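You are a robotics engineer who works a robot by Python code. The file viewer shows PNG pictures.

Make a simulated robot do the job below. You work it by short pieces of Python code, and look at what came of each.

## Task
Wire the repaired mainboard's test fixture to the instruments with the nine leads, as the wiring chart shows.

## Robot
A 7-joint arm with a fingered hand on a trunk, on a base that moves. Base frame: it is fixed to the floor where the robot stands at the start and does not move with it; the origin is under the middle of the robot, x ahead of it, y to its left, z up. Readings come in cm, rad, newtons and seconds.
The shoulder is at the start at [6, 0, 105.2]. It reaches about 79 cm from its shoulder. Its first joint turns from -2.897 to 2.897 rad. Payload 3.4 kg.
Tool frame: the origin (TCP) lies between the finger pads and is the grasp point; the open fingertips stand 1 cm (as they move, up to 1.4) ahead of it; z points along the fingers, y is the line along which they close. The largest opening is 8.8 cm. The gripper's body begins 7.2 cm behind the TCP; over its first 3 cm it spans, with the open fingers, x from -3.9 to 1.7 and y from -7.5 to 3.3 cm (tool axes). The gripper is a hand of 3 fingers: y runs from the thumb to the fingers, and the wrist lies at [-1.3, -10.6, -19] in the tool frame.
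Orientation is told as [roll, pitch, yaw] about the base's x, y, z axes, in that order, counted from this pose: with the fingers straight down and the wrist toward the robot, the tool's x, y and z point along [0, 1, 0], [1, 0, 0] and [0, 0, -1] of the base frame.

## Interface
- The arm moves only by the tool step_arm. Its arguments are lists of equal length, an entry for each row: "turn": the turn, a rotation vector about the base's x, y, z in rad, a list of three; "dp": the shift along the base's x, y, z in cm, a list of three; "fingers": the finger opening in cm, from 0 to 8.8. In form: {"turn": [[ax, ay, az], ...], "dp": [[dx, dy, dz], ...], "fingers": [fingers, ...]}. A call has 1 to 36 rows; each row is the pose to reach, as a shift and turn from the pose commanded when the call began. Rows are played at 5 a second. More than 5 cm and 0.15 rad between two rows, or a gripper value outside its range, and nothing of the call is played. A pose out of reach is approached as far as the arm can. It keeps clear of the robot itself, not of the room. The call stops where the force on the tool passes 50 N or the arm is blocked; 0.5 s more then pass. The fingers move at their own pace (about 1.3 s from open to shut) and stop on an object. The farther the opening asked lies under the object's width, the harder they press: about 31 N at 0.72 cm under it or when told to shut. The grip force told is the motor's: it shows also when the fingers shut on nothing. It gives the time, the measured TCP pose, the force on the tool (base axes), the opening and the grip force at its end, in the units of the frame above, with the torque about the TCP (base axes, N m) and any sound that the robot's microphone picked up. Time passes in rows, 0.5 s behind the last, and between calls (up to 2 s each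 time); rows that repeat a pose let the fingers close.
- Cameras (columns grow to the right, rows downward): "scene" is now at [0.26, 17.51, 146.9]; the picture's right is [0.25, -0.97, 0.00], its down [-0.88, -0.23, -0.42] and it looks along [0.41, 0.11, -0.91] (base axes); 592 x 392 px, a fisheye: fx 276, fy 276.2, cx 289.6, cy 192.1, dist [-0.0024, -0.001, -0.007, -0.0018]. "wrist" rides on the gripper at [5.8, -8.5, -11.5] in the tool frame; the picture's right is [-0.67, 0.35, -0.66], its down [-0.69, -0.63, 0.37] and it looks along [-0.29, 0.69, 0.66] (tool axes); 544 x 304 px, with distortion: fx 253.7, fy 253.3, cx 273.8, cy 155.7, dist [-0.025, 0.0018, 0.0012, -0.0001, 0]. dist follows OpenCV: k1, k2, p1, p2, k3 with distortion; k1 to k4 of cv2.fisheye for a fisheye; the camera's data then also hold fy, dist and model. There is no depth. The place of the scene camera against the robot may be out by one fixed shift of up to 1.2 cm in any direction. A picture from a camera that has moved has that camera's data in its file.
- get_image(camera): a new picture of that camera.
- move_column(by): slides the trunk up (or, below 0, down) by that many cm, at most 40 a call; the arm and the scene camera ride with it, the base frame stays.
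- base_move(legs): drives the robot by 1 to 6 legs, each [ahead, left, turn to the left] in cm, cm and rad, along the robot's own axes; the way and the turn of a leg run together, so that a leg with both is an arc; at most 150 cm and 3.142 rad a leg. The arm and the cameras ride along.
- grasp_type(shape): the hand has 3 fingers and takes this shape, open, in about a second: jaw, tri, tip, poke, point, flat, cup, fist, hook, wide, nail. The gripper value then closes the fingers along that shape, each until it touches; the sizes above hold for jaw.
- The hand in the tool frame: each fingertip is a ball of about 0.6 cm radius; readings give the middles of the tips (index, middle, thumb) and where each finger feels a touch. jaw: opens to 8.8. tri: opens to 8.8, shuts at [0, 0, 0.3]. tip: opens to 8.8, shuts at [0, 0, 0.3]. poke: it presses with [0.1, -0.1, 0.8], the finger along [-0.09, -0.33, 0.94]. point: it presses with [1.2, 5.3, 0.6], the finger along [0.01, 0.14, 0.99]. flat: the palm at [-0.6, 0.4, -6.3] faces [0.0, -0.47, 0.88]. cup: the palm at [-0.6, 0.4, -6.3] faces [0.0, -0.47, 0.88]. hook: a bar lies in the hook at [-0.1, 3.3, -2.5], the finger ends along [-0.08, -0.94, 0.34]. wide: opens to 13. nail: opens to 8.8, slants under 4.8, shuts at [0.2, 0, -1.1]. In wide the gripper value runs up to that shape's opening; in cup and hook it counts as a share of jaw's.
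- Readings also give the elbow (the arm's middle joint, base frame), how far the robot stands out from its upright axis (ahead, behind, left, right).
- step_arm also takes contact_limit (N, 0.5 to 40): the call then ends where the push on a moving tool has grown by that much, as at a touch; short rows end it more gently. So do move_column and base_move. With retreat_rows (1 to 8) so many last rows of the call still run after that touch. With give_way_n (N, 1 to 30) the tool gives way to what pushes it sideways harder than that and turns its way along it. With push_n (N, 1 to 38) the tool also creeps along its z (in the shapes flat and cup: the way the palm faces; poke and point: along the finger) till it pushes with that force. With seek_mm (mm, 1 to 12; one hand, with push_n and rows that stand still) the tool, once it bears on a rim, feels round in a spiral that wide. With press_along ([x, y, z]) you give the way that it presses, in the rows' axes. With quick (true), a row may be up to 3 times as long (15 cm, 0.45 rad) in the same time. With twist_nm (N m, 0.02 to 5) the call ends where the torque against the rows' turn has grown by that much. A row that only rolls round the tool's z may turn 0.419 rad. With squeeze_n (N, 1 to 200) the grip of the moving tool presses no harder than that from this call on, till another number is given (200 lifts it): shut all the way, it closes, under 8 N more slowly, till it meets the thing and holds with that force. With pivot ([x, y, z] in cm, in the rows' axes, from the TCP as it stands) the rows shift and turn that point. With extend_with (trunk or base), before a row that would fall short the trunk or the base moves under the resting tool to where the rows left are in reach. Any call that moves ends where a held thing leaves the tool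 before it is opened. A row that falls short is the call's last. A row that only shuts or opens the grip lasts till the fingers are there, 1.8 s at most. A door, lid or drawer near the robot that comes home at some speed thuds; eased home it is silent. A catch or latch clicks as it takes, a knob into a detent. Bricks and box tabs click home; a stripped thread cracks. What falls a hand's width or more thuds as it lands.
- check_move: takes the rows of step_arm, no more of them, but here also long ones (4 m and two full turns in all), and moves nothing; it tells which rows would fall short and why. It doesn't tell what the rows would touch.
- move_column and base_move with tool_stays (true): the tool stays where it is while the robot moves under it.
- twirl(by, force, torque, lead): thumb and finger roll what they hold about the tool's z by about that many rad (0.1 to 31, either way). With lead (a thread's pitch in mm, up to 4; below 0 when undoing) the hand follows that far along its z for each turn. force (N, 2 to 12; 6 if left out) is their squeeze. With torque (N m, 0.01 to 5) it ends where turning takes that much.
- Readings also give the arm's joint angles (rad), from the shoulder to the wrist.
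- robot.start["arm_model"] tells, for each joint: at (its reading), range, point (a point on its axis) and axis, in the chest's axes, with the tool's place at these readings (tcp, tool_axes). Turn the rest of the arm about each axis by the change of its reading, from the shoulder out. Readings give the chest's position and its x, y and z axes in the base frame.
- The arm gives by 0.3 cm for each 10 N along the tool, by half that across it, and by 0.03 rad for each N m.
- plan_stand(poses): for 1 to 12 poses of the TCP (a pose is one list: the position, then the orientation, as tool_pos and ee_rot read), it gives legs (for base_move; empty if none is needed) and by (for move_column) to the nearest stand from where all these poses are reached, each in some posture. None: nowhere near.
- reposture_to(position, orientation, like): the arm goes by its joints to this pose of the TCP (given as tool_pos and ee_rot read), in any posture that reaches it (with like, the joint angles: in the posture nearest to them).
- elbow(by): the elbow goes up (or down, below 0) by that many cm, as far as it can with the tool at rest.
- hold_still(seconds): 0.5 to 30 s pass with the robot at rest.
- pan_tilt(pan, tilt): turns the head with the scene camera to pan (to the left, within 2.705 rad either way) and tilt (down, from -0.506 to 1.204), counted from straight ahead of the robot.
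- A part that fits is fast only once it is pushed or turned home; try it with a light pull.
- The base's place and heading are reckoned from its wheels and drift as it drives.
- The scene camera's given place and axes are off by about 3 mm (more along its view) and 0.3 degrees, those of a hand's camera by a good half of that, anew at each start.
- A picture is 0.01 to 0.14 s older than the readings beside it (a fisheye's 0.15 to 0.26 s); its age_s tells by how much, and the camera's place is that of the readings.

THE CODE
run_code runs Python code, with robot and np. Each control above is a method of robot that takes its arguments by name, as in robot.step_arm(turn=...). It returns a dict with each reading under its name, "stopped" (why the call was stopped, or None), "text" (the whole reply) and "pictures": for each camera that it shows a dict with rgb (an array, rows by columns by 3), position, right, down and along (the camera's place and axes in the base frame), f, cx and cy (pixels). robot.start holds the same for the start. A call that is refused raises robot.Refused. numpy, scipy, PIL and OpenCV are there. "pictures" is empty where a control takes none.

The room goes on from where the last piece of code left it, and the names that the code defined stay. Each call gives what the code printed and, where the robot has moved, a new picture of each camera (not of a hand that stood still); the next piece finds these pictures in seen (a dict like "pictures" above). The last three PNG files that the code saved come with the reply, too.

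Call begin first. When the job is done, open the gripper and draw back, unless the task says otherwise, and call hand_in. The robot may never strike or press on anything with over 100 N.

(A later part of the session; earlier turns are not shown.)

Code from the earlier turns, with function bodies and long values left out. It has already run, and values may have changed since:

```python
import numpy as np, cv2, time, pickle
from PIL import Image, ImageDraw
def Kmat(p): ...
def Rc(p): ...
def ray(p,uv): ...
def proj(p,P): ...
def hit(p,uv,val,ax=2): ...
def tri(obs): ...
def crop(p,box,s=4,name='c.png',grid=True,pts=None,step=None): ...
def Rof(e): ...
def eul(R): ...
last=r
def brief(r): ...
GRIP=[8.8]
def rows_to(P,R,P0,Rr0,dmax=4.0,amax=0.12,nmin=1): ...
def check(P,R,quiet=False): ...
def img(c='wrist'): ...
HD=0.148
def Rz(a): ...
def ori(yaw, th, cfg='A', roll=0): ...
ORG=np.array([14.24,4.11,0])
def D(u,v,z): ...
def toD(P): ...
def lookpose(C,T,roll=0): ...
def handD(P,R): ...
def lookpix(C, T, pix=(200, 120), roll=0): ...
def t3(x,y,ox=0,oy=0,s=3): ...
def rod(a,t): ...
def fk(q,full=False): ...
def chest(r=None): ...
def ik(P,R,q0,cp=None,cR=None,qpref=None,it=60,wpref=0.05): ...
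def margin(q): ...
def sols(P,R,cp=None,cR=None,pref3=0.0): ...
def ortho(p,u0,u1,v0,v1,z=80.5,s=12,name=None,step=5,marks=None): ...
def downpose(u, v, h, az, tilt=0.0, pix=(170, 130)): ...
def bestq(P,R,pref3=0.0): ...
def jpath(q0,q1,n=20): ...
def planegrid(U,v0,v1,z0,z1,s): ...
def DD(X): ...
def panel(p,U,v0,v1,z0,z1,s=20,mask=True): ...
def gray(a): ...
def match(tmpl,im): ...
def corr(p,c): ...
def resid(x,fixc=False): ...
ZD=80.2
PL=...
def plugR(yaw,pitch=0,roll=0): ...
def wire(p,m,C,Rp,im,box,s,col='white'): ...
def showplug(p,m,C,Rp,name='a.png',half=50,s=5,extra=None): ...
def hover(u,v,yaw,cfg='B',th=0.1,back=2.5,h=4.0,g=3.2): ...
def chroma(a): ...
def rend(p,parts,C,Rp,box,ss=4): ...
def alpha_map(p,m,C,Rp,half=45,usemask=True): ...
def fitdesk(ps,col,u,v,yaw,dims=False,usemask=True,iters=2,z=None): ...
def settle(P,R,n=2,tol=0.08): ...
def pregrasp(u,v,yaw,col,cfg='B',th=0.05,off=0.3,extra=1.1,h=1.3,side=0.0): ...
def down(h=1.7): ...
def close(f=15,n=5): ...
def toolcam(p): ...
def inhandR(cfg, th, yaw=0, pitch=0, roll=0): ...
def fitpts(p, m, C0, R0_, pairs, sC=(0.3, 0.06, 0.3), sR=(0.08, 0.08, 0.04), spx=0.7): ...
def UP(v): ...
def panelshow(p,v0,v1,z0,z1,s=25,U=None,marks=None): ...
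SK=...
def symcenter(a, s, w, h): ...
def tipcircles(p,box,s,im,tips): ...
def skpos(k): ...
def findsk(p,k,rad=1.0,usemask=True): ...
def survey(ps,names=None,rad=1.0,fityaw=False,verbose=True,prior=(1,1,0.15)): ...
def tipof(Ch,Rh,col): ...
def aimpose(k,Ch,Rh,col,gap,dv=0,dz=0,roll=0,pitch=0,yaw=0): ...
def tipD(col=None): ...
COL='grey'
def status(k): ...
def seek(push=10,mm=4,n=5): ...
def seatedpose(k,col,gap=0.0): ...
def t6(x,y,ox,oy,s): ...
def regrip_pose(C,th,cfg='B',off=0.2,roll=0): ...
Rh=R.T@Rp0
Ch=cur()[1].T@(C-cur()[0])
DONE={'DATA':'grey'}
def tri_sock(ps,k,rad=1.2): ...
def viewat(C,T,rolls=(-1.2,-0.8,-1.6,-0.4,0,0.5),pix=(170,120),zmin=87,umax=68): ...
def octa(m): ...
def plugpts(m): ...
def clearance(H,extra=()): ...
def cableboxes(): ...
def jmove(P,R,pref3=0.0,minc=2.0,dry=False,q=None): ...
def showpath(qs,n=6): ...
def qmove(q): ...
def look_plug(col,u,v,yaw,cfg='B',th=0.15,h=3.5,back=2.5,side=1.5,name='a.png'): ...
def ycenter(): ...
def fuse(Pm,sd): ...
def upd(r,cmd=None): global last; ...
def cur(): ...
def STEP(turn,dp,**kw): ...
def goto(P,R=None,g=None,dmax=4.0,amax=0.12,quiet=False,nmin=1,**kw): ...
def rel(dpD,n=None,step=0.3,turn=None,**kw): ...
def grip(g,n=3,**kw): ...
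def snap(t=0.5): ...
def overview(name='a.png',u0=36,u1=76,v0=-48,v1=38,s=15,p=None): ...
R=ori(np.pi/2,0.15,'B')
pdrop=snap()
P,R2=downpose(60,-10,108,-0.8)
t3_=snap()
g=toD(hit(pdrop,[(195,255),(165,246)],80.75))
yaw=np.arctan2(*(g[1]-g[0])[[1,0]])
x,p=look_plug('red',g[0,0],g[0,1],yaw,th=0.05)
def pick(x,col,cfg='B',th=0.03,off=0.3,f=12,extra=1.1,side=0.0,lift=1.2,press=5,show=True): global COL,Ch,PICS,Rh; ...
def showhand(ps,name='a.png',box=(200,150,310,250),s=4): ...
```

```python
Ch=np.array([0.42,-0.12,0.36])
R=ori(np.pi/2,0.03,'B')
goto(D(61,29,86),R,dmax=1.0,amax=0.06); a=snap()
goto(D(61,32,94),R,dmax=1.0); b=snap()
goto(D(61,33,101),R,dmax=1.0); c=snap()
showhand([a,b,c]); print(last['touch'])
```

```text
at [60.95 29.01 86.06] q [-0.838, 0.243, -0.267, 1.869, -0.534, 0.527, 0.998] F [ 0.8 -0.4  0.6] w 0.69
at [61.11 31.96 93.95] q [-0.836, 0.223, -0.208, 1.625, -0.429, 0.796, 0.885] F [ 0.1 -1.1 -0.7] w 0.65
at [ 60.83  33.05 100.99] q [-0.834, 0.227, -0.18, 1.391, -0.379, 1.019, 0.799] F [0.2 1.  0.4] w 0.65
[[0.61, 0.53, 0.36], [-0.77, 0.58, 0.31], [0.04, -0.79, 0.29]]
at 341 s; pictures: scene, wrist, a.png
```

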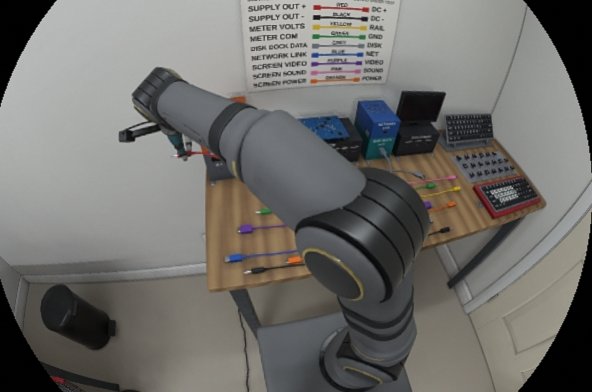

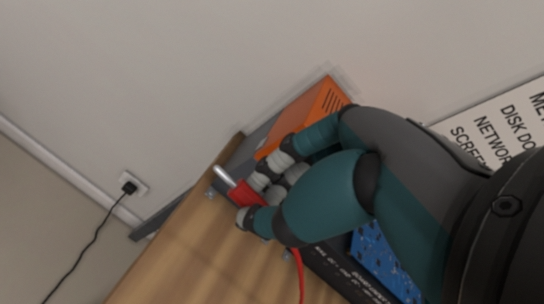

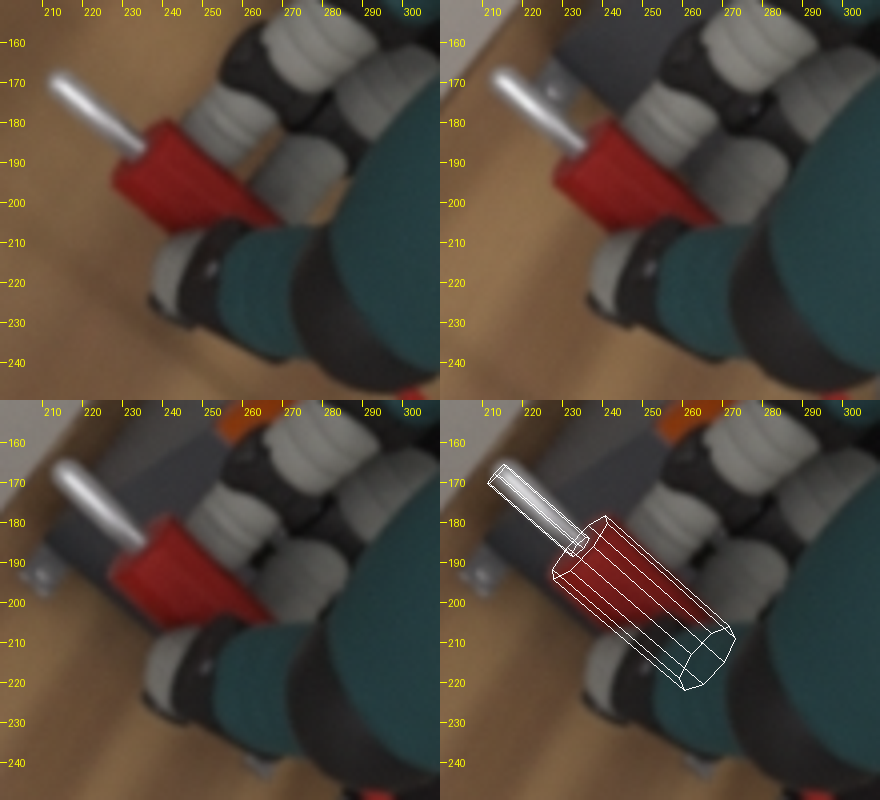

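```python
Ch=np.array([0.45,-0.12,0.33])
P,Rf=aimpose('OUT+',Ch,Rh,'red',-1.6,roll=1.22); print(handD(P,Rf)); print(sols(P,Rf))
P1,R1=D(57,26,92),ori(0.5,0.03,'B',0.3)
print(check(P1,R1,quiet=True)['text'])
goto(P1,R1,dmax=1.0,amax=0.08)
P2,R2=aimpose('OUT+',Ch,Rh,'red',9,dz=2.5,roll=1.22)
print(check(P2,R2,quiet=True)['text'])
goto(P2,R2,dmax=1.0,amax=0.08); a=snap(); survey([a]); showhand([a]); overview('b.png');
```

```text
[[ 70.769  21.369  79.825]
 [ 69.372  21.464  79.683]
 [ 70.258  24.661  89.162]
 [ 68.439   8.652 100.921]
 [ 75.741  14.807  96.462]
 [ 66.17   15.07   83.807]
 [ 71.767  14.929  83.863]
 [ 66.161  18.751  93.96 ]
 [ 71.759  18.61   94.016]]
[array([-0.071,  0.72 , -0.013,  1.272,  0.642,  1.17 ,  1.388]), array([ 0.541,  0.999,  1.065,  1.272,  2.842, -1.09 , -1.26 ]), array([-0.089,  0.721, -0.042,  1.272, -2.48 , -1.176, -1.763])]
every row is in reach
fingertips at the last pose, as now bent (base frame): [[67.9, 38.0, 91.4], [66.7, 37.1, 91.4], [66.1, 39.1, 92.0]]
at [57.04 25.97 91.97] q [-0.845, 0.288, -0.295, 1.538, -0.278, 1.332, 1.703] F [ 0.4 -0.4 -0.1] w 0.61
every row is in reach
fingertips at the last pose, as now bent (base frame): [[70.6, 35.5, 86.0], [69.2, 35.4, 86.1], [69.8, 36.1, 88.0]]
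at [59.8  22.85 87.03] q [-0.333, 0.318, -0.298, 1.831, 0.775, 1.094, 1.244] F [-0.1 -0.3  1.4] w 0.61
   0 OUT+ [-0.09 -0.19] 0.95 [-0.4 -0.4]
   0 OUT- [-0.17 -0.06] 0.96 [0.4 0.5]
survey shift [-0.045 -0.18  -0.036 -0.   ] 2
at 349 s; pictures: scene, wrist, a.png, b.png
```

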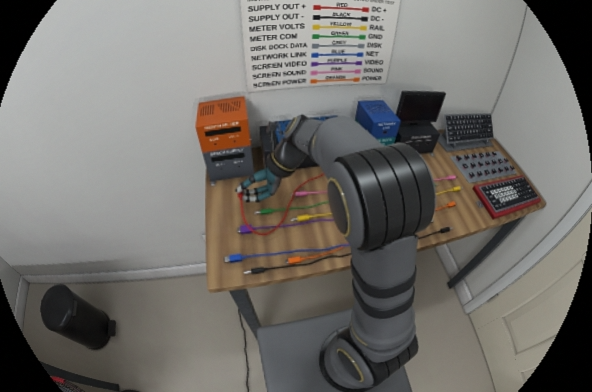

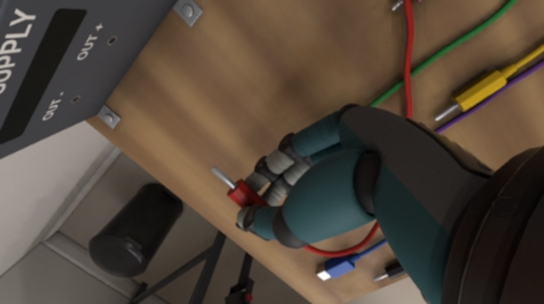

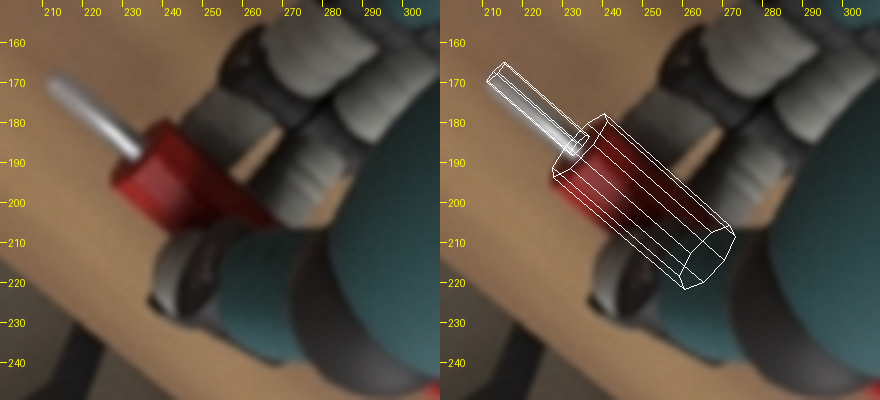

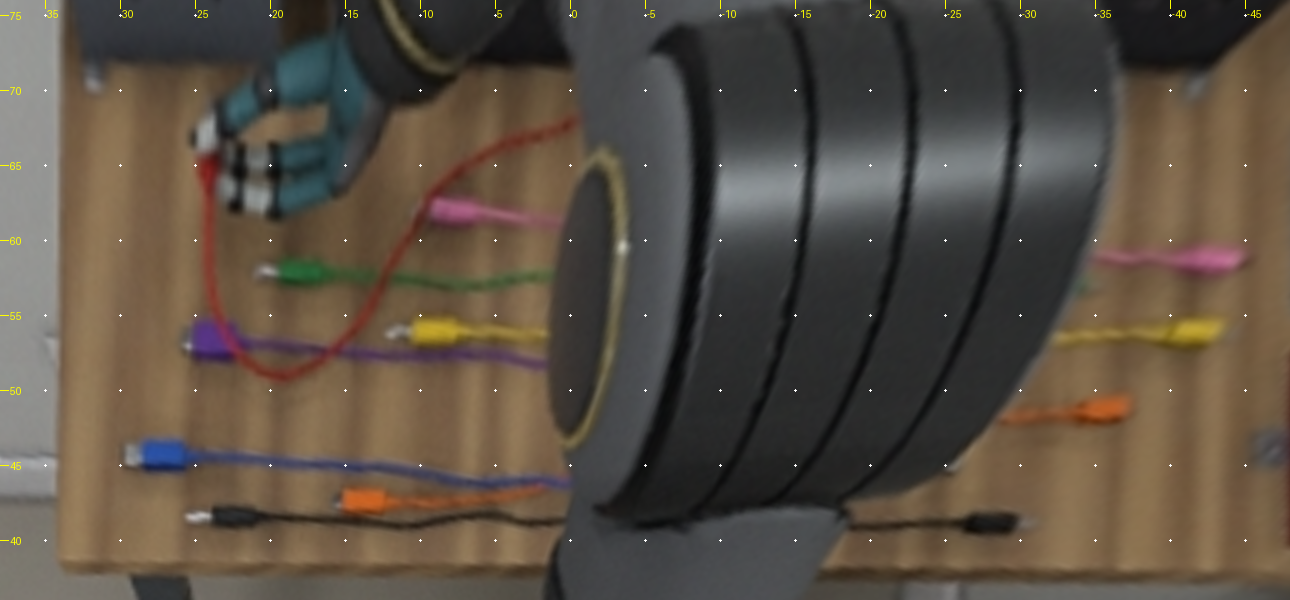

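```python
def fitpin(p,tip,base,sR=(0.001,0.06,0.04),sC=(0.25,0.07,0.12)):
    global Ch,Rh
    m=PL[COL]; C0=Ch.copy(); C0[1]=(C0[1]+ycenter())/2
    Ch,Rh=fitpts(toolcam(p),m,C0,Rh,[((m['L']/2+m['TL'],0,0),tip),((m['L']/2,0,0),base)],sC=sC,sR=sR); print('Ch',Ch,'tip',tipof(Ch,Rh,COL))
fitpin(a,(211.3,169),(234,188.5))
SK['OUT+']=(22.8,84.55);SK['OUT-']=(27.8,84.55);SK['VOLTS']=(22.8,93.25);SK['COM']=(27.8,93.25)
def status(k):
    t=tipD()-skpos(k); F=np.array(last.get('mean force',last['contact_force']))@Rz(HD); T=np.array(last['ft_torque'])@Rz(HD)
    print('  in,left,up',np.round(t,2),'F',np.round(F,1),'T',np.round(T,2),'w',last['gripper_width'],'touch',last.get('touch'),last.get('heard',''),(last['stopped'] or '')[:50])
    return t,F
def approach(k,gap=0.5,**kw):
    P,R=aimpose(k,Ch,Rh,COL,gap+2.0,**kw); goto(P,R,dmax=1.0,quiet=True,contact_limit=4)
    P,R=aimpose(k,Ch,Rh,COL,gap,**kw); goto(P,R,dmax=0.5,quiet=True,contact_limit=3); snap()
    for i in range(2):
        goto(P,R,quiet=True); p=snap()
    status(k); return p
def feed(k,upto,fmax=7,step=0.2):
    for i in range(20):
        r=rel([step,-step*0.0,0],n=2,contact_limit=6); t,F=status(k)
        if r['stopped'] or -F[0]>fmax or t[0]>upto: break
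    return t,F
p=approach('OUT+',roll=1.22); showhand([p])
feed('OUT+',1.2,fmax=5);
```

```text
shift [-0.031 -0.061  0.046] turn deg [0.    1.536 0.691] res [ 0.7  0.8 -0.6 -1.1]
Ch [ 0.419 -0.178  0.376] tip [ 3.34 -0.21  0.53]
  in,left,up [-0.5   0.02 -0.  ] F [0.1 0.3 0.2] T [-0.   -0.01 -0.01] w 0.6 touch [[0.72, 0.52, 0.3], [-0.63, 0.49, 0.33], [0.06, -0.86, 0.23]]  
  in,left,up [-0.31 -0.01  0.05] F [-0.5 -0.1  0.9] T [-0.02  0.01  0.01] w 0.6 touch [[0.77, 0.48, 0.27], [-0.63, 0.44, 0.29], [-0.04, -0.87, 0.34]]  
  in,left,up [-0.13 -0.01  0.1 ] F [1.  0.6 0.3] T [-0.02  0.03 -0.03] w 0.6 touch [[0.71, 0.5, 0.33], [-0.69, 0.53, 0.31], [-0.02, -0.75, 0.23]]  
  in,left,up [ 0.08 -0.01  0.08] F [-0.9  0.5 -0.2] T [-0.01  0.01  0.03] w 0.57 touch [[0.65, 0.5, 0.27], [-0.65, 0.48, 0.28], [0.08, -0.77, 0.34]]  
  in,left,up [0.29 0.04 0.09] F [-1.1 -0.4 -0.6] T [ 0.    0.   -0.03] w 0.57 touch [[0.77, 0.5, 0.3], [-0.7, 0.49, 0.29], [0.07, -0.85, 0.35]]  
  in,left,up [0.51 0.04 0.09] F [-2.3 -0.6 -0.7] T [-0.01  0.02 -0.02] w 0.57 touch [[0.7, 0.5, 0.23], [-0.68, 0.49, 0.26], [-0.04, -0.72, 0.23]]  
  in,left,up [0.61 0.1  0.11] F [-3.2 -0.2 -0.8] T [-0.03  0.06  0.03] w 0.57 touch [[0.7, 0.5, 0.45], [-0.67, 0.49, 0.35], [-0.1, -0.83, 0.28]]  
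  in,left,up [0.82 0.14 0.12] F [-3.4 -0.6 -0.7] T [-0.02  0.03  0.03] w 0.57 touch [[0.64, 0.52, 0.32], [-0.72, 0.55, 0.22], [-0.03, -0.81, 0.35]]  
  in,left,up [0.98 0.03 0.16] F [-3.6 -0.2  0.5] T [-0.01  0.    0.01] w 0.54 touch [[0.67, 0.49, 0.3], [-0.77, 0.56, 0.33], [0.0, -0.78, 0.32]]  
  in,left,up [1.14 0.08 0.06] F [-5.6 -0.2 -0.1] T [-0.01 -0.02  0.06] w 0.54 touch [[0.71, 0.52, 0.32], [-0.77, 0.46, 0.32], [-0.13, -0.76, 0.24]]
at 366 s; pictures: scene, wrist, a.png
```

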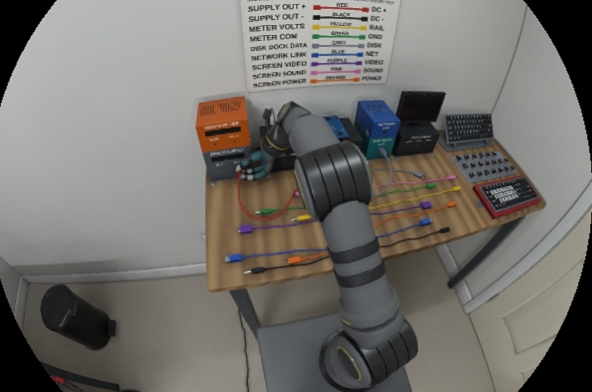

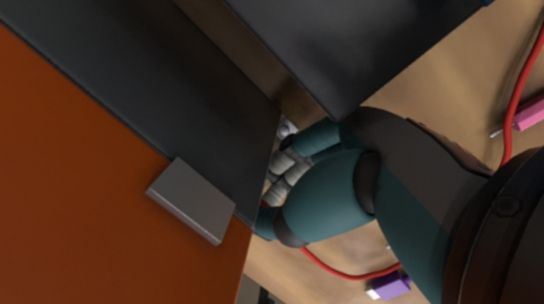

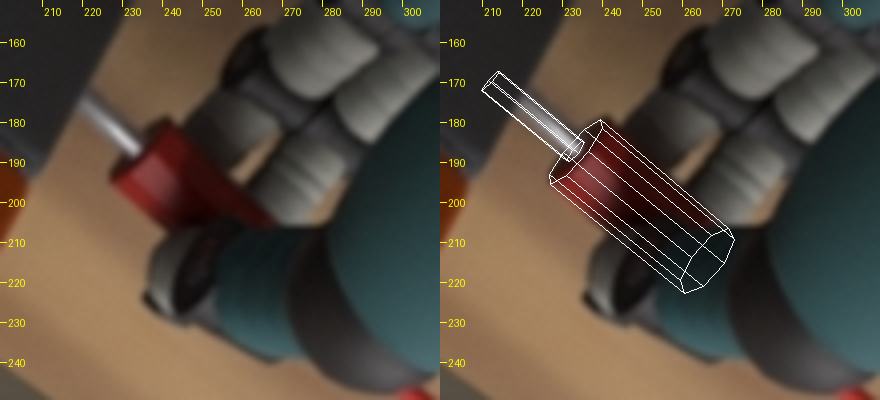

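```python
r=grip(0.0,3,squeeze_n=24); status('OUT+')
feed('OUT+',2.3,fmax=14,step=0.2);
```

```text
in,left,up [1.33 0.05 0.06] F [-4.5 -0.3 -0.6] T [0.   0.   0.01] w 0.54 touch [[0.73, 0.47, 0.31], [-0.99, 0.51, 0.27], [-0.2, -0.78, 0.29]]  
  in,left,up [1.44 0.06 0.  ] F [-6.5 -1.8 -1.4] T [-0.    0.04  0.02] w 0.44 touch [[0.87, 0.49, 0.34], [-1.06, 0.41, 0.28], [-0.16, -0.79, 0.32]]  
  in,left,up [1.42 0.05 0.  ] F [-10.   -1.3  -1.5] T [ 0.01  0.06 -0.01] w 0.44 touch [[0.93, 0.54, 0.32], [-0.95, 0.45, 0.29], [-0.12, -0.71, 0.33]]  
  in,left,up [1.58 0.02 0.13] F [-8.7 -0.8 -1.3] T [-0.05 -0.01  0.03] w 0.54 touch [[0.63, 0.56, 0.26], [-1.01, 0.56, 0.25], [-0.14, -0.82, 0.21]]  
  in,left,up [1.73 0.09 0.04] F [-12.9  -1.6  -1.1] T [-0.03  0.02  0.03] w 0.53 touch [[0.53, 0.49, 0.28], [-1.03, 0.52, 0.22], [-0.27, -0.91, 0.34]]  
  in,left,up [ 1.78  0.05 -0.03] F [-4.6 -0.9 -1.4] T [-0.03  0.05  0.02] w 0.41 touch [[0.51, 0.49, 0.29], [-0.42, 0.64, 0.31], [-0.12, -0.83, 0.31]] snap stopped in row 2: the force on the tool changed by
at 371 s; pictures: scene, wrist
```

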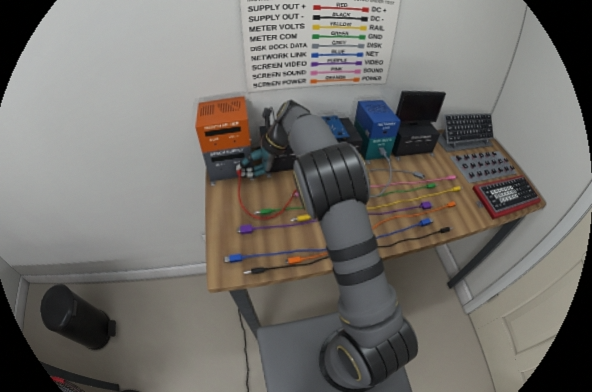

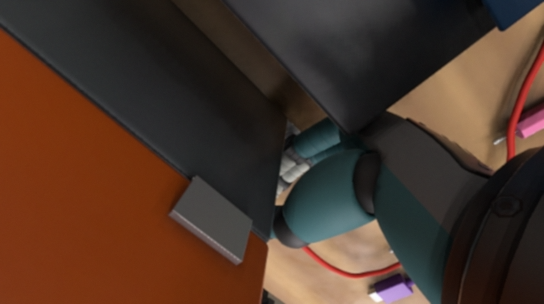

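```python
def pulltest(k,f=4.0):
    for i in range(8):
        F=np.array(last['contact_force'])@Rz(HD)
        if F[0]>f: break
        rel([-float(np.clip((f+0.5-F[0])*0.03,0.08,0.3)),0,0],n=2); status(k)
    F=np.array(last['contact_force'])@Rz(HD); rel([F[0]*0.035,0,0],n=2); status(k)
pulltest('OUT+')
r=grip(2.2,4); status('OUT+')
zt=toD(ORG+cur()[1][:,2]); rel(-zt*2.0+np.array([-0.8,0,0]),step=0.5,contact_limit=4); rel(-zt*1.5+np.array([-3,0,1]),step=1,contact_limit=4)
p=snap(); showplug(p,PL['red'],*seatedpose('OUT+','red'),half=45,s=6); DONE['OUT+']='red'
```

```text
in,left,up [1.62 0.01 0.01] F [ 1.   0.8 -1. ] T [-0.06  0.01  0.02] w 0.41 touch [[0.61, 0.6, 0.29], [-0.49, 0.61, 0.28], [-0.13, -0.86, 0.32]]  
  in,left,up [ 1.69 -0.06  0.06] F [3.7 0.6 0.8] T [ 0.03 -0.03  0.02] w 0.48 touch [[0.48, 0.49, 0.33], [-0.57, 0.49, 0.29], [-0.13, -0.78, 0.38]]  
  in,left,up [ 1.71 -0.09  0.06] F [ 6.3 -0.1  1.2] T [ 0.02 -0.03  0.01] w 0.48 touch [[0.51, 0.5, 0.31], [-0.57, 0.49, 0.3], [-0.09, -0.85, 0.29]]  
  in,left,up [ 1.86 -0.04  0.01] F [3.6 0.5 0.3] T [ 0.04 -0.01  0.02] w 0.46 touch [[0.53, 0.53, 0.32], [-0.71, 0.49, 0.26], [-0.3, -0.75, 0.34]]  
  in,left,up [ 1.85 -0.1   0.07] F [ 0.5 -0.2  0.1] T [0.   0.   0.02] w 2.21 touch None
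at 379 s; pictures: scene, wrist, a.png
```

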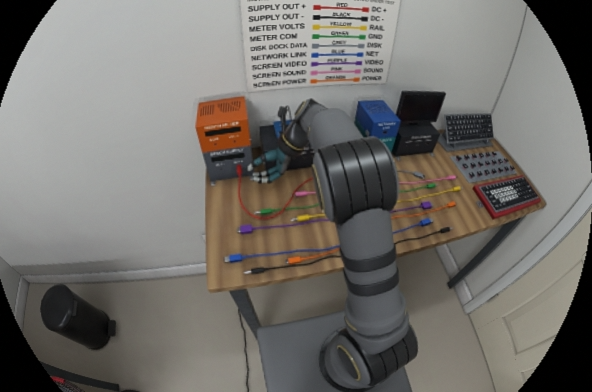

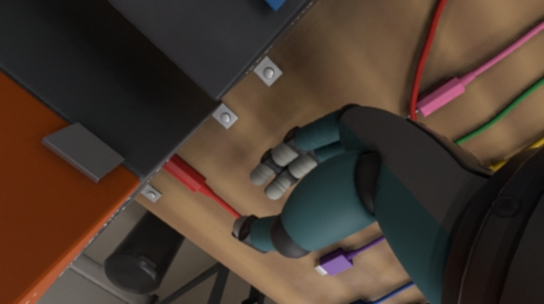

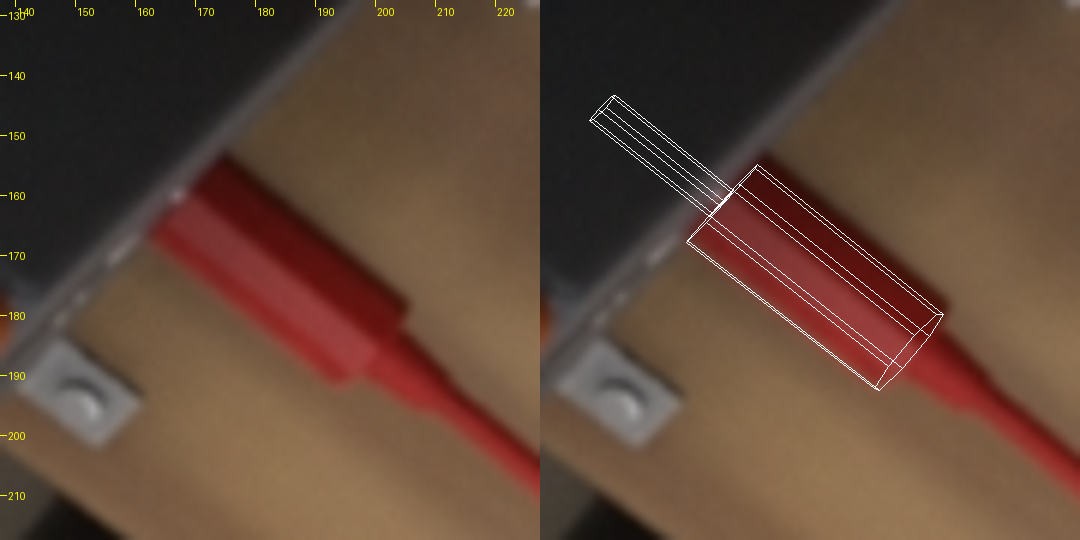

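```python
rel([-6,-2,8],step=2)
P,R2=downpose(60,-3,108,-0.8); 
print(check(P,R2,quiet=True)['text']); goto(P,R2)
t4=snap(); ortho(t4,48,74,-24,20,z=80.6,s=26,name='a.png',step=2);
```

```text
every row is in reach
fingertips at the last pose, as now bent (base frame): [[73.4, 11.4, 91.6], [72.0, 11.2, 91.2], [71.7, 13.6, 93.8]]
at [58.96 -0.77 92.49] q [-0.143, 0.054, -0.529, 1.859, 0.326, 1.047, 1.051] F [ 0.1  0.5 -0.4] w 2.21
at 383 s; pictures: scene, wrist, a.png
```

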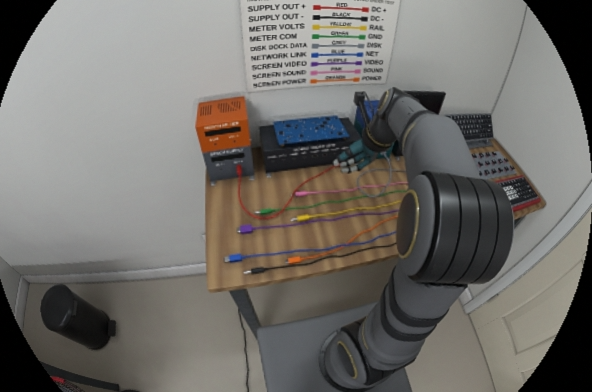

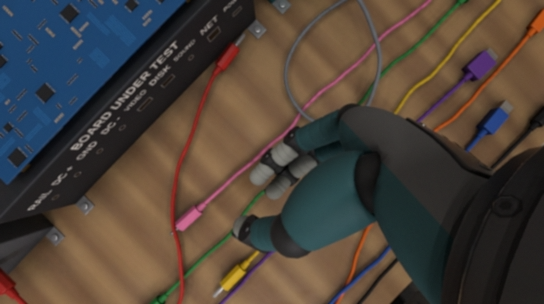

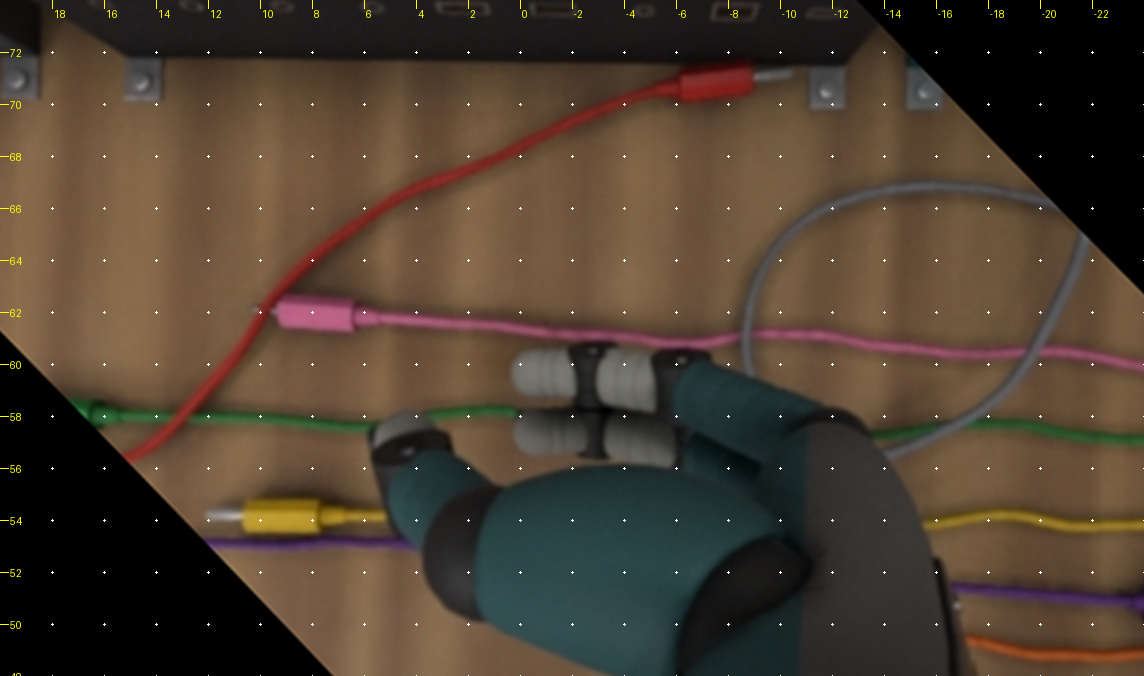

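```python
upd(robot.grasp_type(shape='tip')); grip(0.2)
R=ori(0,0.45,'A'); tipc=np.array([0.05,0,0.32])
jmove(D(58,-2,100),ori(-0.8,0.2,'A'),pref3=0.3)
jmove(D(62,-2,94),R,pref3=0.3)
goto(D(70.85,-1.9,84)-R@tipc,R,dmax=1.5,contact_limit=3)
p=snap()
goto(D(70.85,-1.9,81.4)-R@tipc,R,dmax=0.4,contact_limit=2.5)
r=rel([0,0,-0.8],step=0.12,contact_limit=2); print(toD(cur()[0]),r.get('touch'))
rel([0,0,0.1],n=1)
r=rel([-7.2,1.0,0],step=0.4,contact_limit=4); print(toD(cur()[0]),r.get('touch'),r['stopped'])
p2=snap()
r=rel([0.3,0,0.3],step=0.3); r=rel([-1,0,5],step=1); 
p3=snap(); Image.fromarray(np.hstack([np.array(crop(q,(100,60,400,304),2,None)) for q in (p2,p3)])).save('a.png')
```

```text
q [ 0.57 -0.08  0.14  1.78  0.62  1.09 -1.46] clear 3.9
  at [ 58.033  -1.979 100.03 ] [0.483, -0.082, 0.063, 1.782, 0.606, 1.084, -1.45] None
q [ 0.65  0.25  0.22  1.62  0.75  1.29 -2.39] clear 8.5
  at [61.989 -1.892 93.99 ] [0.639, 0.251, 0.199, 1.627, 0.75, 1.293, -2.398] None
at [70.84 -1.99 84.28] q [0.531, 0.672, 0.213, 1.335, 0.705, 1.126, -2.405] F [-0.3 -0.9  0.7] w 0.19
at [70.75 -1.97 81.72] q [0.541, 0.707, 0.223, 1.37, 0.721, 1.08, -2.456] F [-1.   0.1 -0.3] w 0.19
[70.651 -2.041 81.08 ] [None, None, [0.27, -1.12, 0.97]]
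[63.499 -0.953 81.115] None None
at 412 s; pictures: scene, wrist, a.png
```

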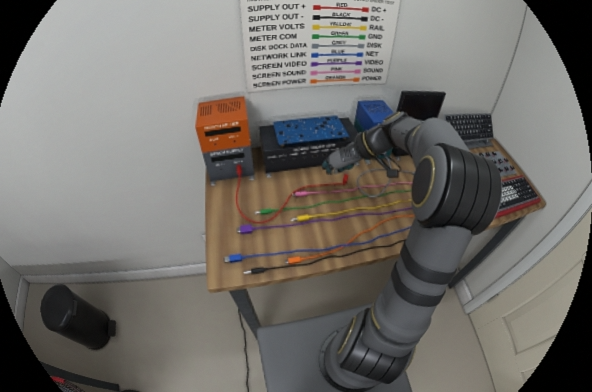

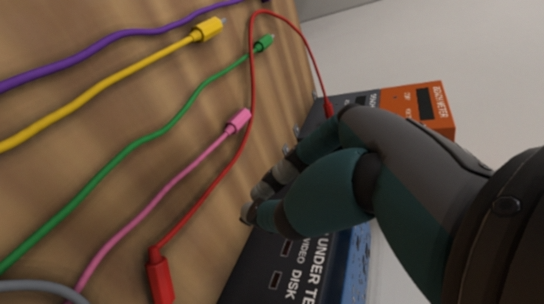

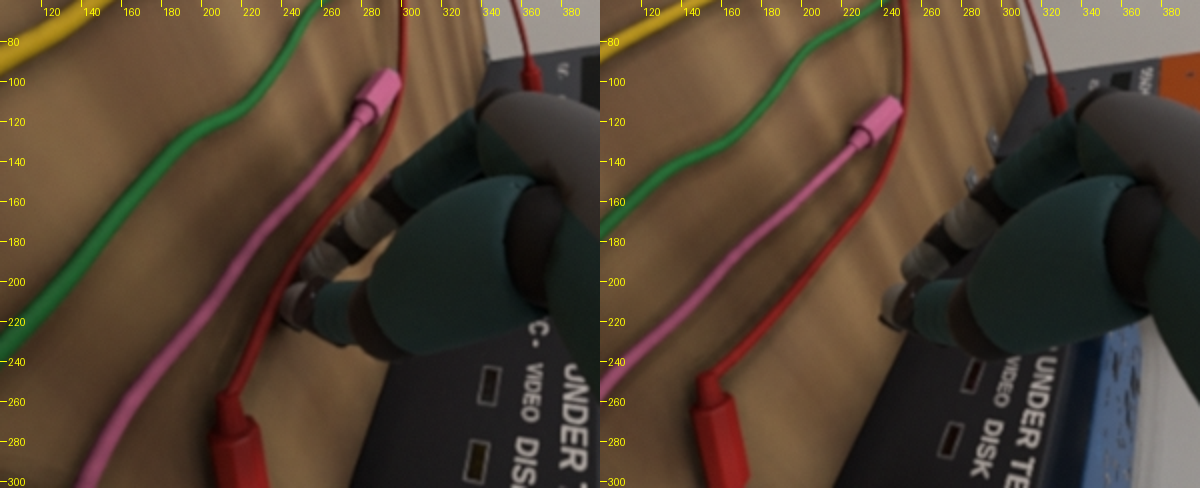

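```python
g=toD(hit(p3,[(159,281),(154,256)],80.75)); print(g); yaw=np.arctan2(*(g[0]-g[1])[[1,0]]); print(yaw)
rel([-2,0,3],step=1.5)
upd(robot.grasp_type(shape='tri')); grip(2.2)
def look_plug(col,u,v,yaw,cfg='B',th=0.05,h=3.5,back=2.5,side=1.5,name='a.png',fit=True):
    R=ori(yaw,th,cfg); yy=toD(ORG+R[:,1]); xx=toD(ORG+R[:,0])
    P=D(*(np.array([u,v,ZD+1+h])-xx*np.array([1,1,0])*back-yy*side))
    c=clearance(handD(P,R)[[3,4,5,6,7,8]]); print('clear',round(c,1))
    if c<0.8: raise RuntimeError('hover too close')
    goto(P,R,dmax=3,quiet=True,contact_limit=5); p=snap()
    return refit(p,col,u,v,yaw,name),p
def refit(p,col,u,v,yaw,name='a.png',z=None):
    x,mm,C,Rp,e=fitdesk([p],col,u,v,yaw,iters=3,z=z); print('fit',x,round(e,3),last['joint angles'])
    a=np.array(showplug(p,mm,C,Rp,None,half=50,s=4))
    b=np.array(ortho(p,x[0]-5,x[0]+5,x[1]-6,x[1]+6,z=ZD+0.4,s=40,step=1,marks=[x[:2]]))
    Image.fromarray(np.hstack([a,cv2.resize(b,(480,400))])).save(name)
    return x
x,p=look_plug('red',g[0,0],g[0,1],yaw,'A',th=0.05,h=4.5,back=2.0)
```

```text
[[64.665 -5.83  80.75 ]
 [63.231 -5.023 80.75 ]]
-0.5123914533543424
Traceback (most recent call last):
  File "code67", line 18, in <module>
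    x,p=look_plug('red',g[0,0],g[0,1],yaw,'A',th=0.05,h=4.5,back=2.0)
        ~~~~~~~~~^^^^^^^^^^^^^^^^^^^^^^^^^^^^^^^^^^^^^^^^^^^^^^^^^^^^
  File "code67", line 8, in look_plug
    c=clearance(handD(P,R)[[3,4,5,6,7,8]]); print('clear',round(c,1))
  File "code52", line 5, in clearance
    H=np.array(H).reshape(-1,len(HANDPTS),3); best=99
ValueError: cannot reshape array of size 18 into shape (9,3)
at 416 s; pictures: scene, wrist
```

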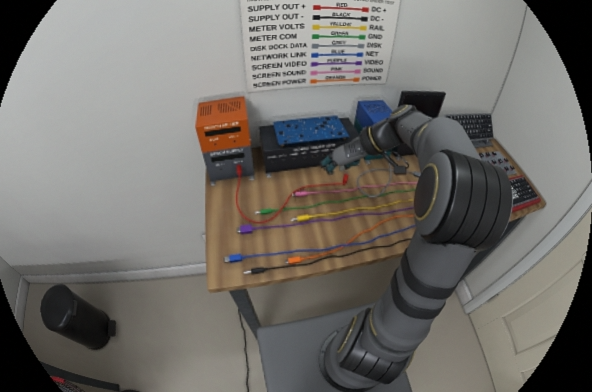

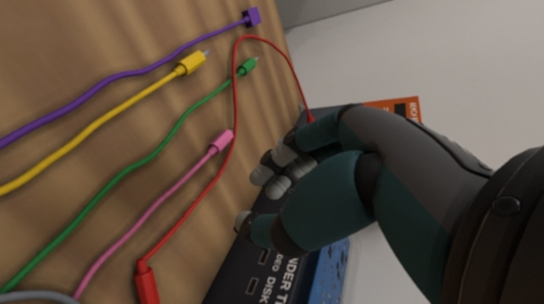

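```python
HRAD=np.array([0.7,0.7,0.7,5,2,0.5,0.5,0.5,0.5])
def bodyclear(P,R,extra=()):
    H=handD(P,R); H[:3]=[0,0,200]; return clearance(H,extra)
def look_plug(col,u,v,yaw,cfg='B',th=0.05,h=3.5,back=2.5,side=1.5,name='a.png'):
    R=ori(yaw,th,cfg); yy=toD(ORG+R[:,1]); xx=toD(ORG+R[:,0])
    P=D(*(np.array([u,v,ZD+1+h])-xx*np.array([1,1,0])*back-yy*side))
    c=bodyclear(P,R); print('clear',round(c,1))
    if c<0.8: raise RuntimeError('hover too close')
    goto(P,R,dmax=3,quiet=True,contact_limit=5); p=snap()
    return refit(p,col,u,v,yaw,name),p
x,p=look_plug('red',g[0,0],g[0,1],yaw,'A',th=0.05,h=4.5,back=2.0)
R=ori(x[2],0.03,'A'); print(bodyclear(D(x[0],x[1],81.1),R))
```

```text
clear 1.6
fit [64.959 -5.874 -0.491] 0.053 [0.579, 0.607, 0.108, 1.337, 0.627, 1.211, -1.801]
1.537290566478518
at 420 s; pictures: scene, wrist, a.png
```

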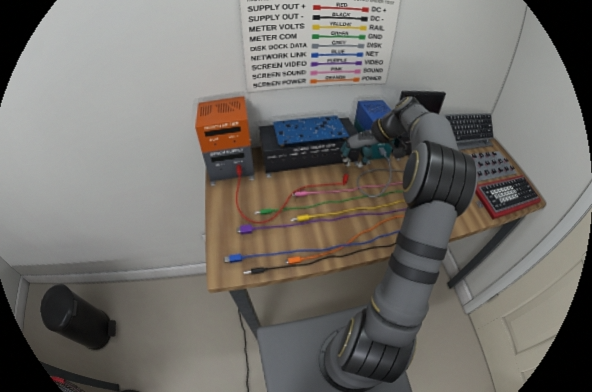

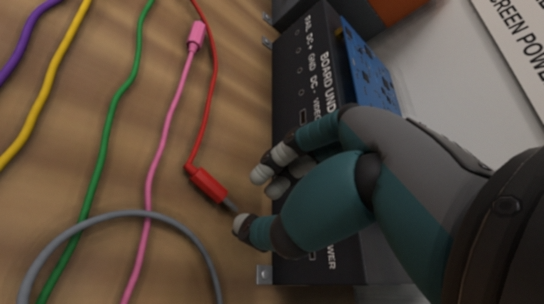

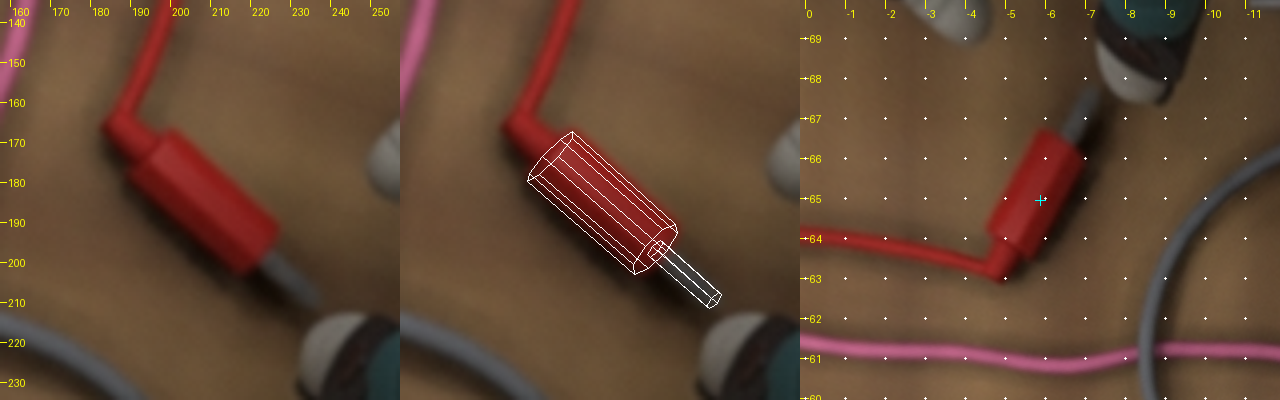

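```python
pc=pick(x,'red','A',th=0.06,off=0.3,extra=1.0,press=4,lift=2.0)
```

```text
t 423.3 pos [79.12, 8.14, 82.29] rot [-0.054, 0.003, 1.224] F [-0.6, -0.3, -0.3] T [0.0, -0.02, 0.0] w 2.21 gf 0.1 stop None
    joint angles: [0.567, 0.578, 0.134, 1.496, 0.651, 1.093, -1.869]
    joints allow a turn about the tool's z of: [1.222, -1.396]
down: z 81.05 [[1.05, 1.7, 1.08], None, None] True
pressed z 81.04 [0.04, -0.26, 2.72] [[1.14, 1.74, 1.03], None, None]
shut w 0.68 12.6 [0.68, 0.96, 5.36] [[0.85, 0.58, 0.56], [-0.81, 0.44, 0.35], [0.02, -0.79, 0.32]] [[0.71, 0.74, 0.34], [-0.8, 0.84, 0.47], [-0.07, -1.18, 0.19]]
by desk fit [-0.322 -0.141  0.359]
lifted w 0.67 12.2 [[0.64, 0.51, 0.36], [-0.78, 0.42, 0.46], [-0.01, -0.85, 0.22]] [[0.8, 0.83, 0.47], [-0.76, 0.82, 0.32], [-0.07, -1.18, 0.19]] None
at 432 s; pictures: scene, wrist, a.png
```

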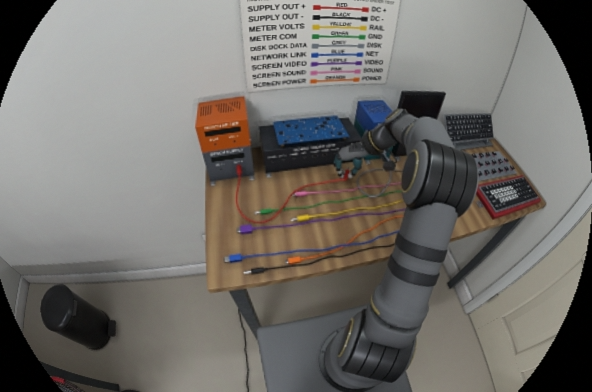

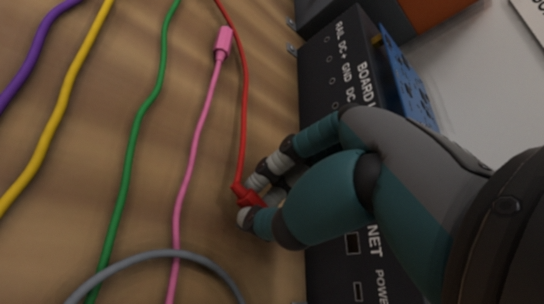

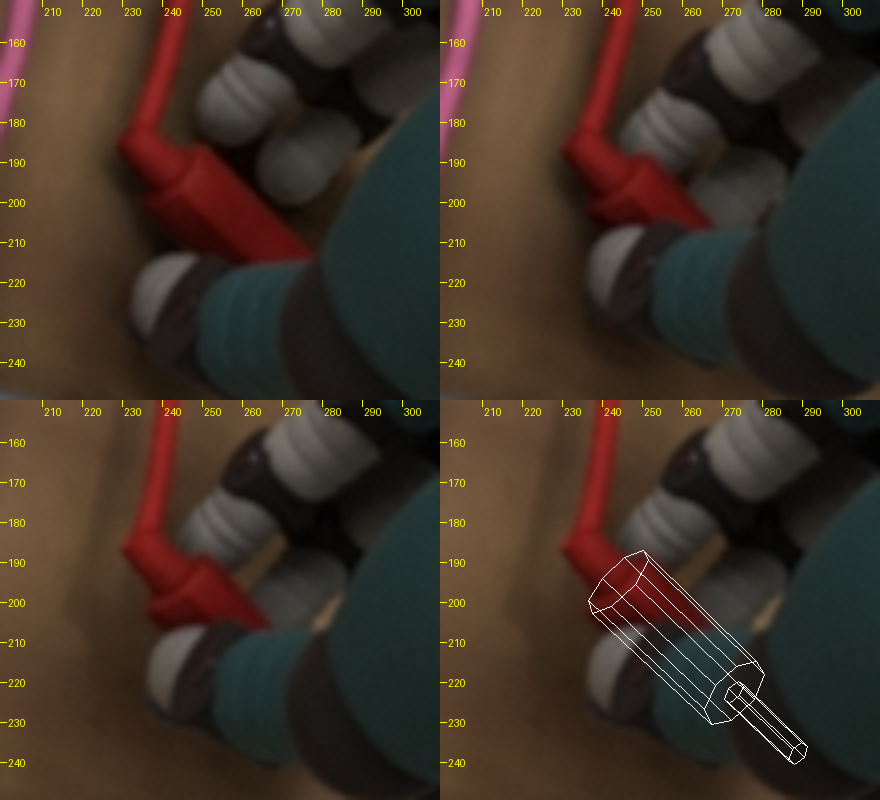

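```python
P,R=aimpose('DC+',Ch,Rh,COL,7,dv=-8,dz=2); goto(P,R,dmax=1.0,amax=0.08)
P,R=aimpose('DC+',Ch,Rh,COL,6,dv=-3,dz=0.5); goto(P,R,dmax=1.0); a=snap()
P,R=aimpose('DC+',Ch,Rh,COL,4,dv=0,dz=0); goto(P,R,dmax=1.0); b=snap()
survey([a,b]); showhand([a,b],box=(200,130,330,260),s=3)
```

```text
at [61.8   2.7  86.86] q [0.492, 0.494, 0.246, 1.485, 0.536, 1.349, -2.026] F [-0.4  0.4  0.6] w 0.52
at [62.65  7.78 85.38] q [0.403, 0.494, 0.281, 1.536, 0.539, 1.234, -1.953] F [0.5 0.6 0.1] w 0.52
at [64.82 10.75 84.78] q [0.325, 0.583, 0.291, 1.426, 0.518, 1.213, -1.868] F [-0.2  0.2  0.1] w 0.52
   0 COM [-0.12 -0.19] 0.94 [ 0.9 -0.5]
   1 COM [-0.05 -0.05] 0.95 [-0.5  0.4]
survey shift [-0.142 -0.349 -0.063  0.   ] 2
at 439 s; pictures: scene, wrist, a.png
```

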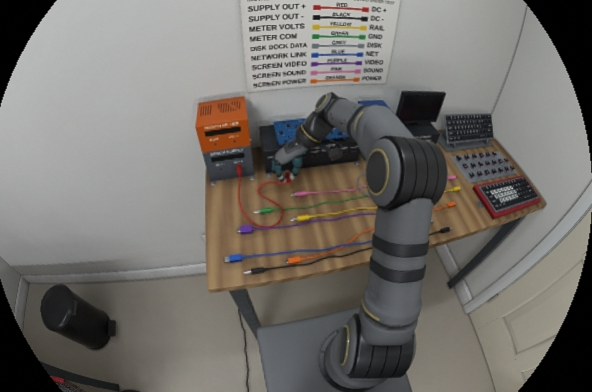

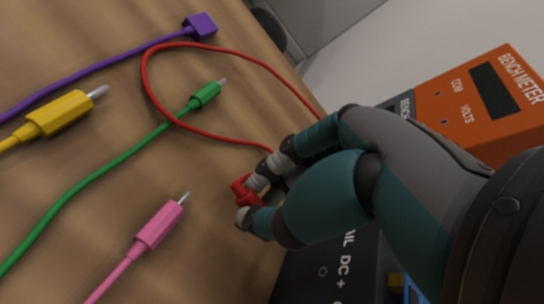

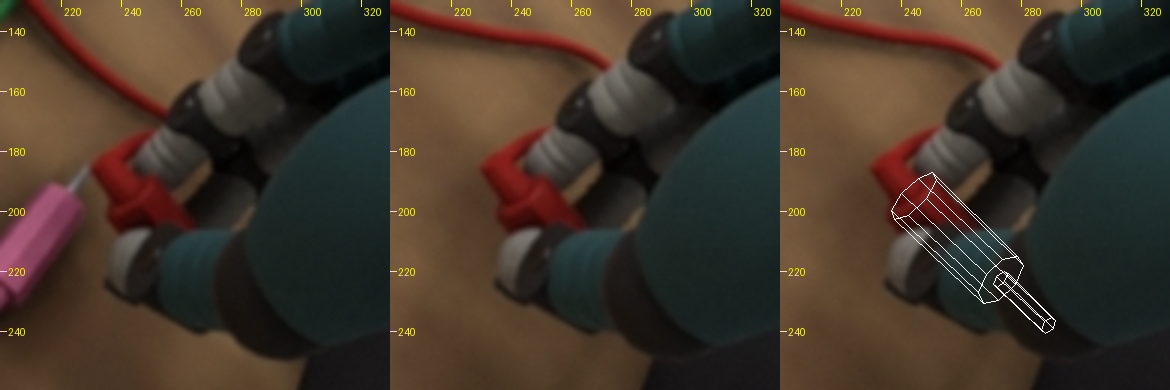

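```python
HMASK=np.ones((304,544),np.uint8)
cv2.fillPoly(HMASK,[np.array([(226,235),(228,212),(243,168),(262,147),(283,130),(338,100),(365,100),(422,115),(490,155),(544,135),(544,304),(420,304),(392,260),(373,228),(305,268),(265,265)])],0)
survey([a,b],['RAIL','DC+','GND','DC-','VIDEO'],rad=0.6)
R1=ori(-0.9,0.06,'A'); goto(D(60,2,87),R1,dmax=1.0,amax=0.08,quiet=True)
R1=ori(-1.4,0.06,'A'); goto(D(55,-5,87),R1,dmax=1.0,amax=0.08); c=snap()
crop(img('scene'),(200,130,420,290),5,'b.png'); showhand([c],box=(170,110,330,260),s=3)
```

```text
no sockets seen
at [54.95 -5.03 86.99] q [0.548, -0.117, 0.087, 2.246, 0.688, 0.543, -1.161] F [0.4 0.  0.2] w 0.51
at 445 s; pictures: scene, wrist, b.png, a.png
```

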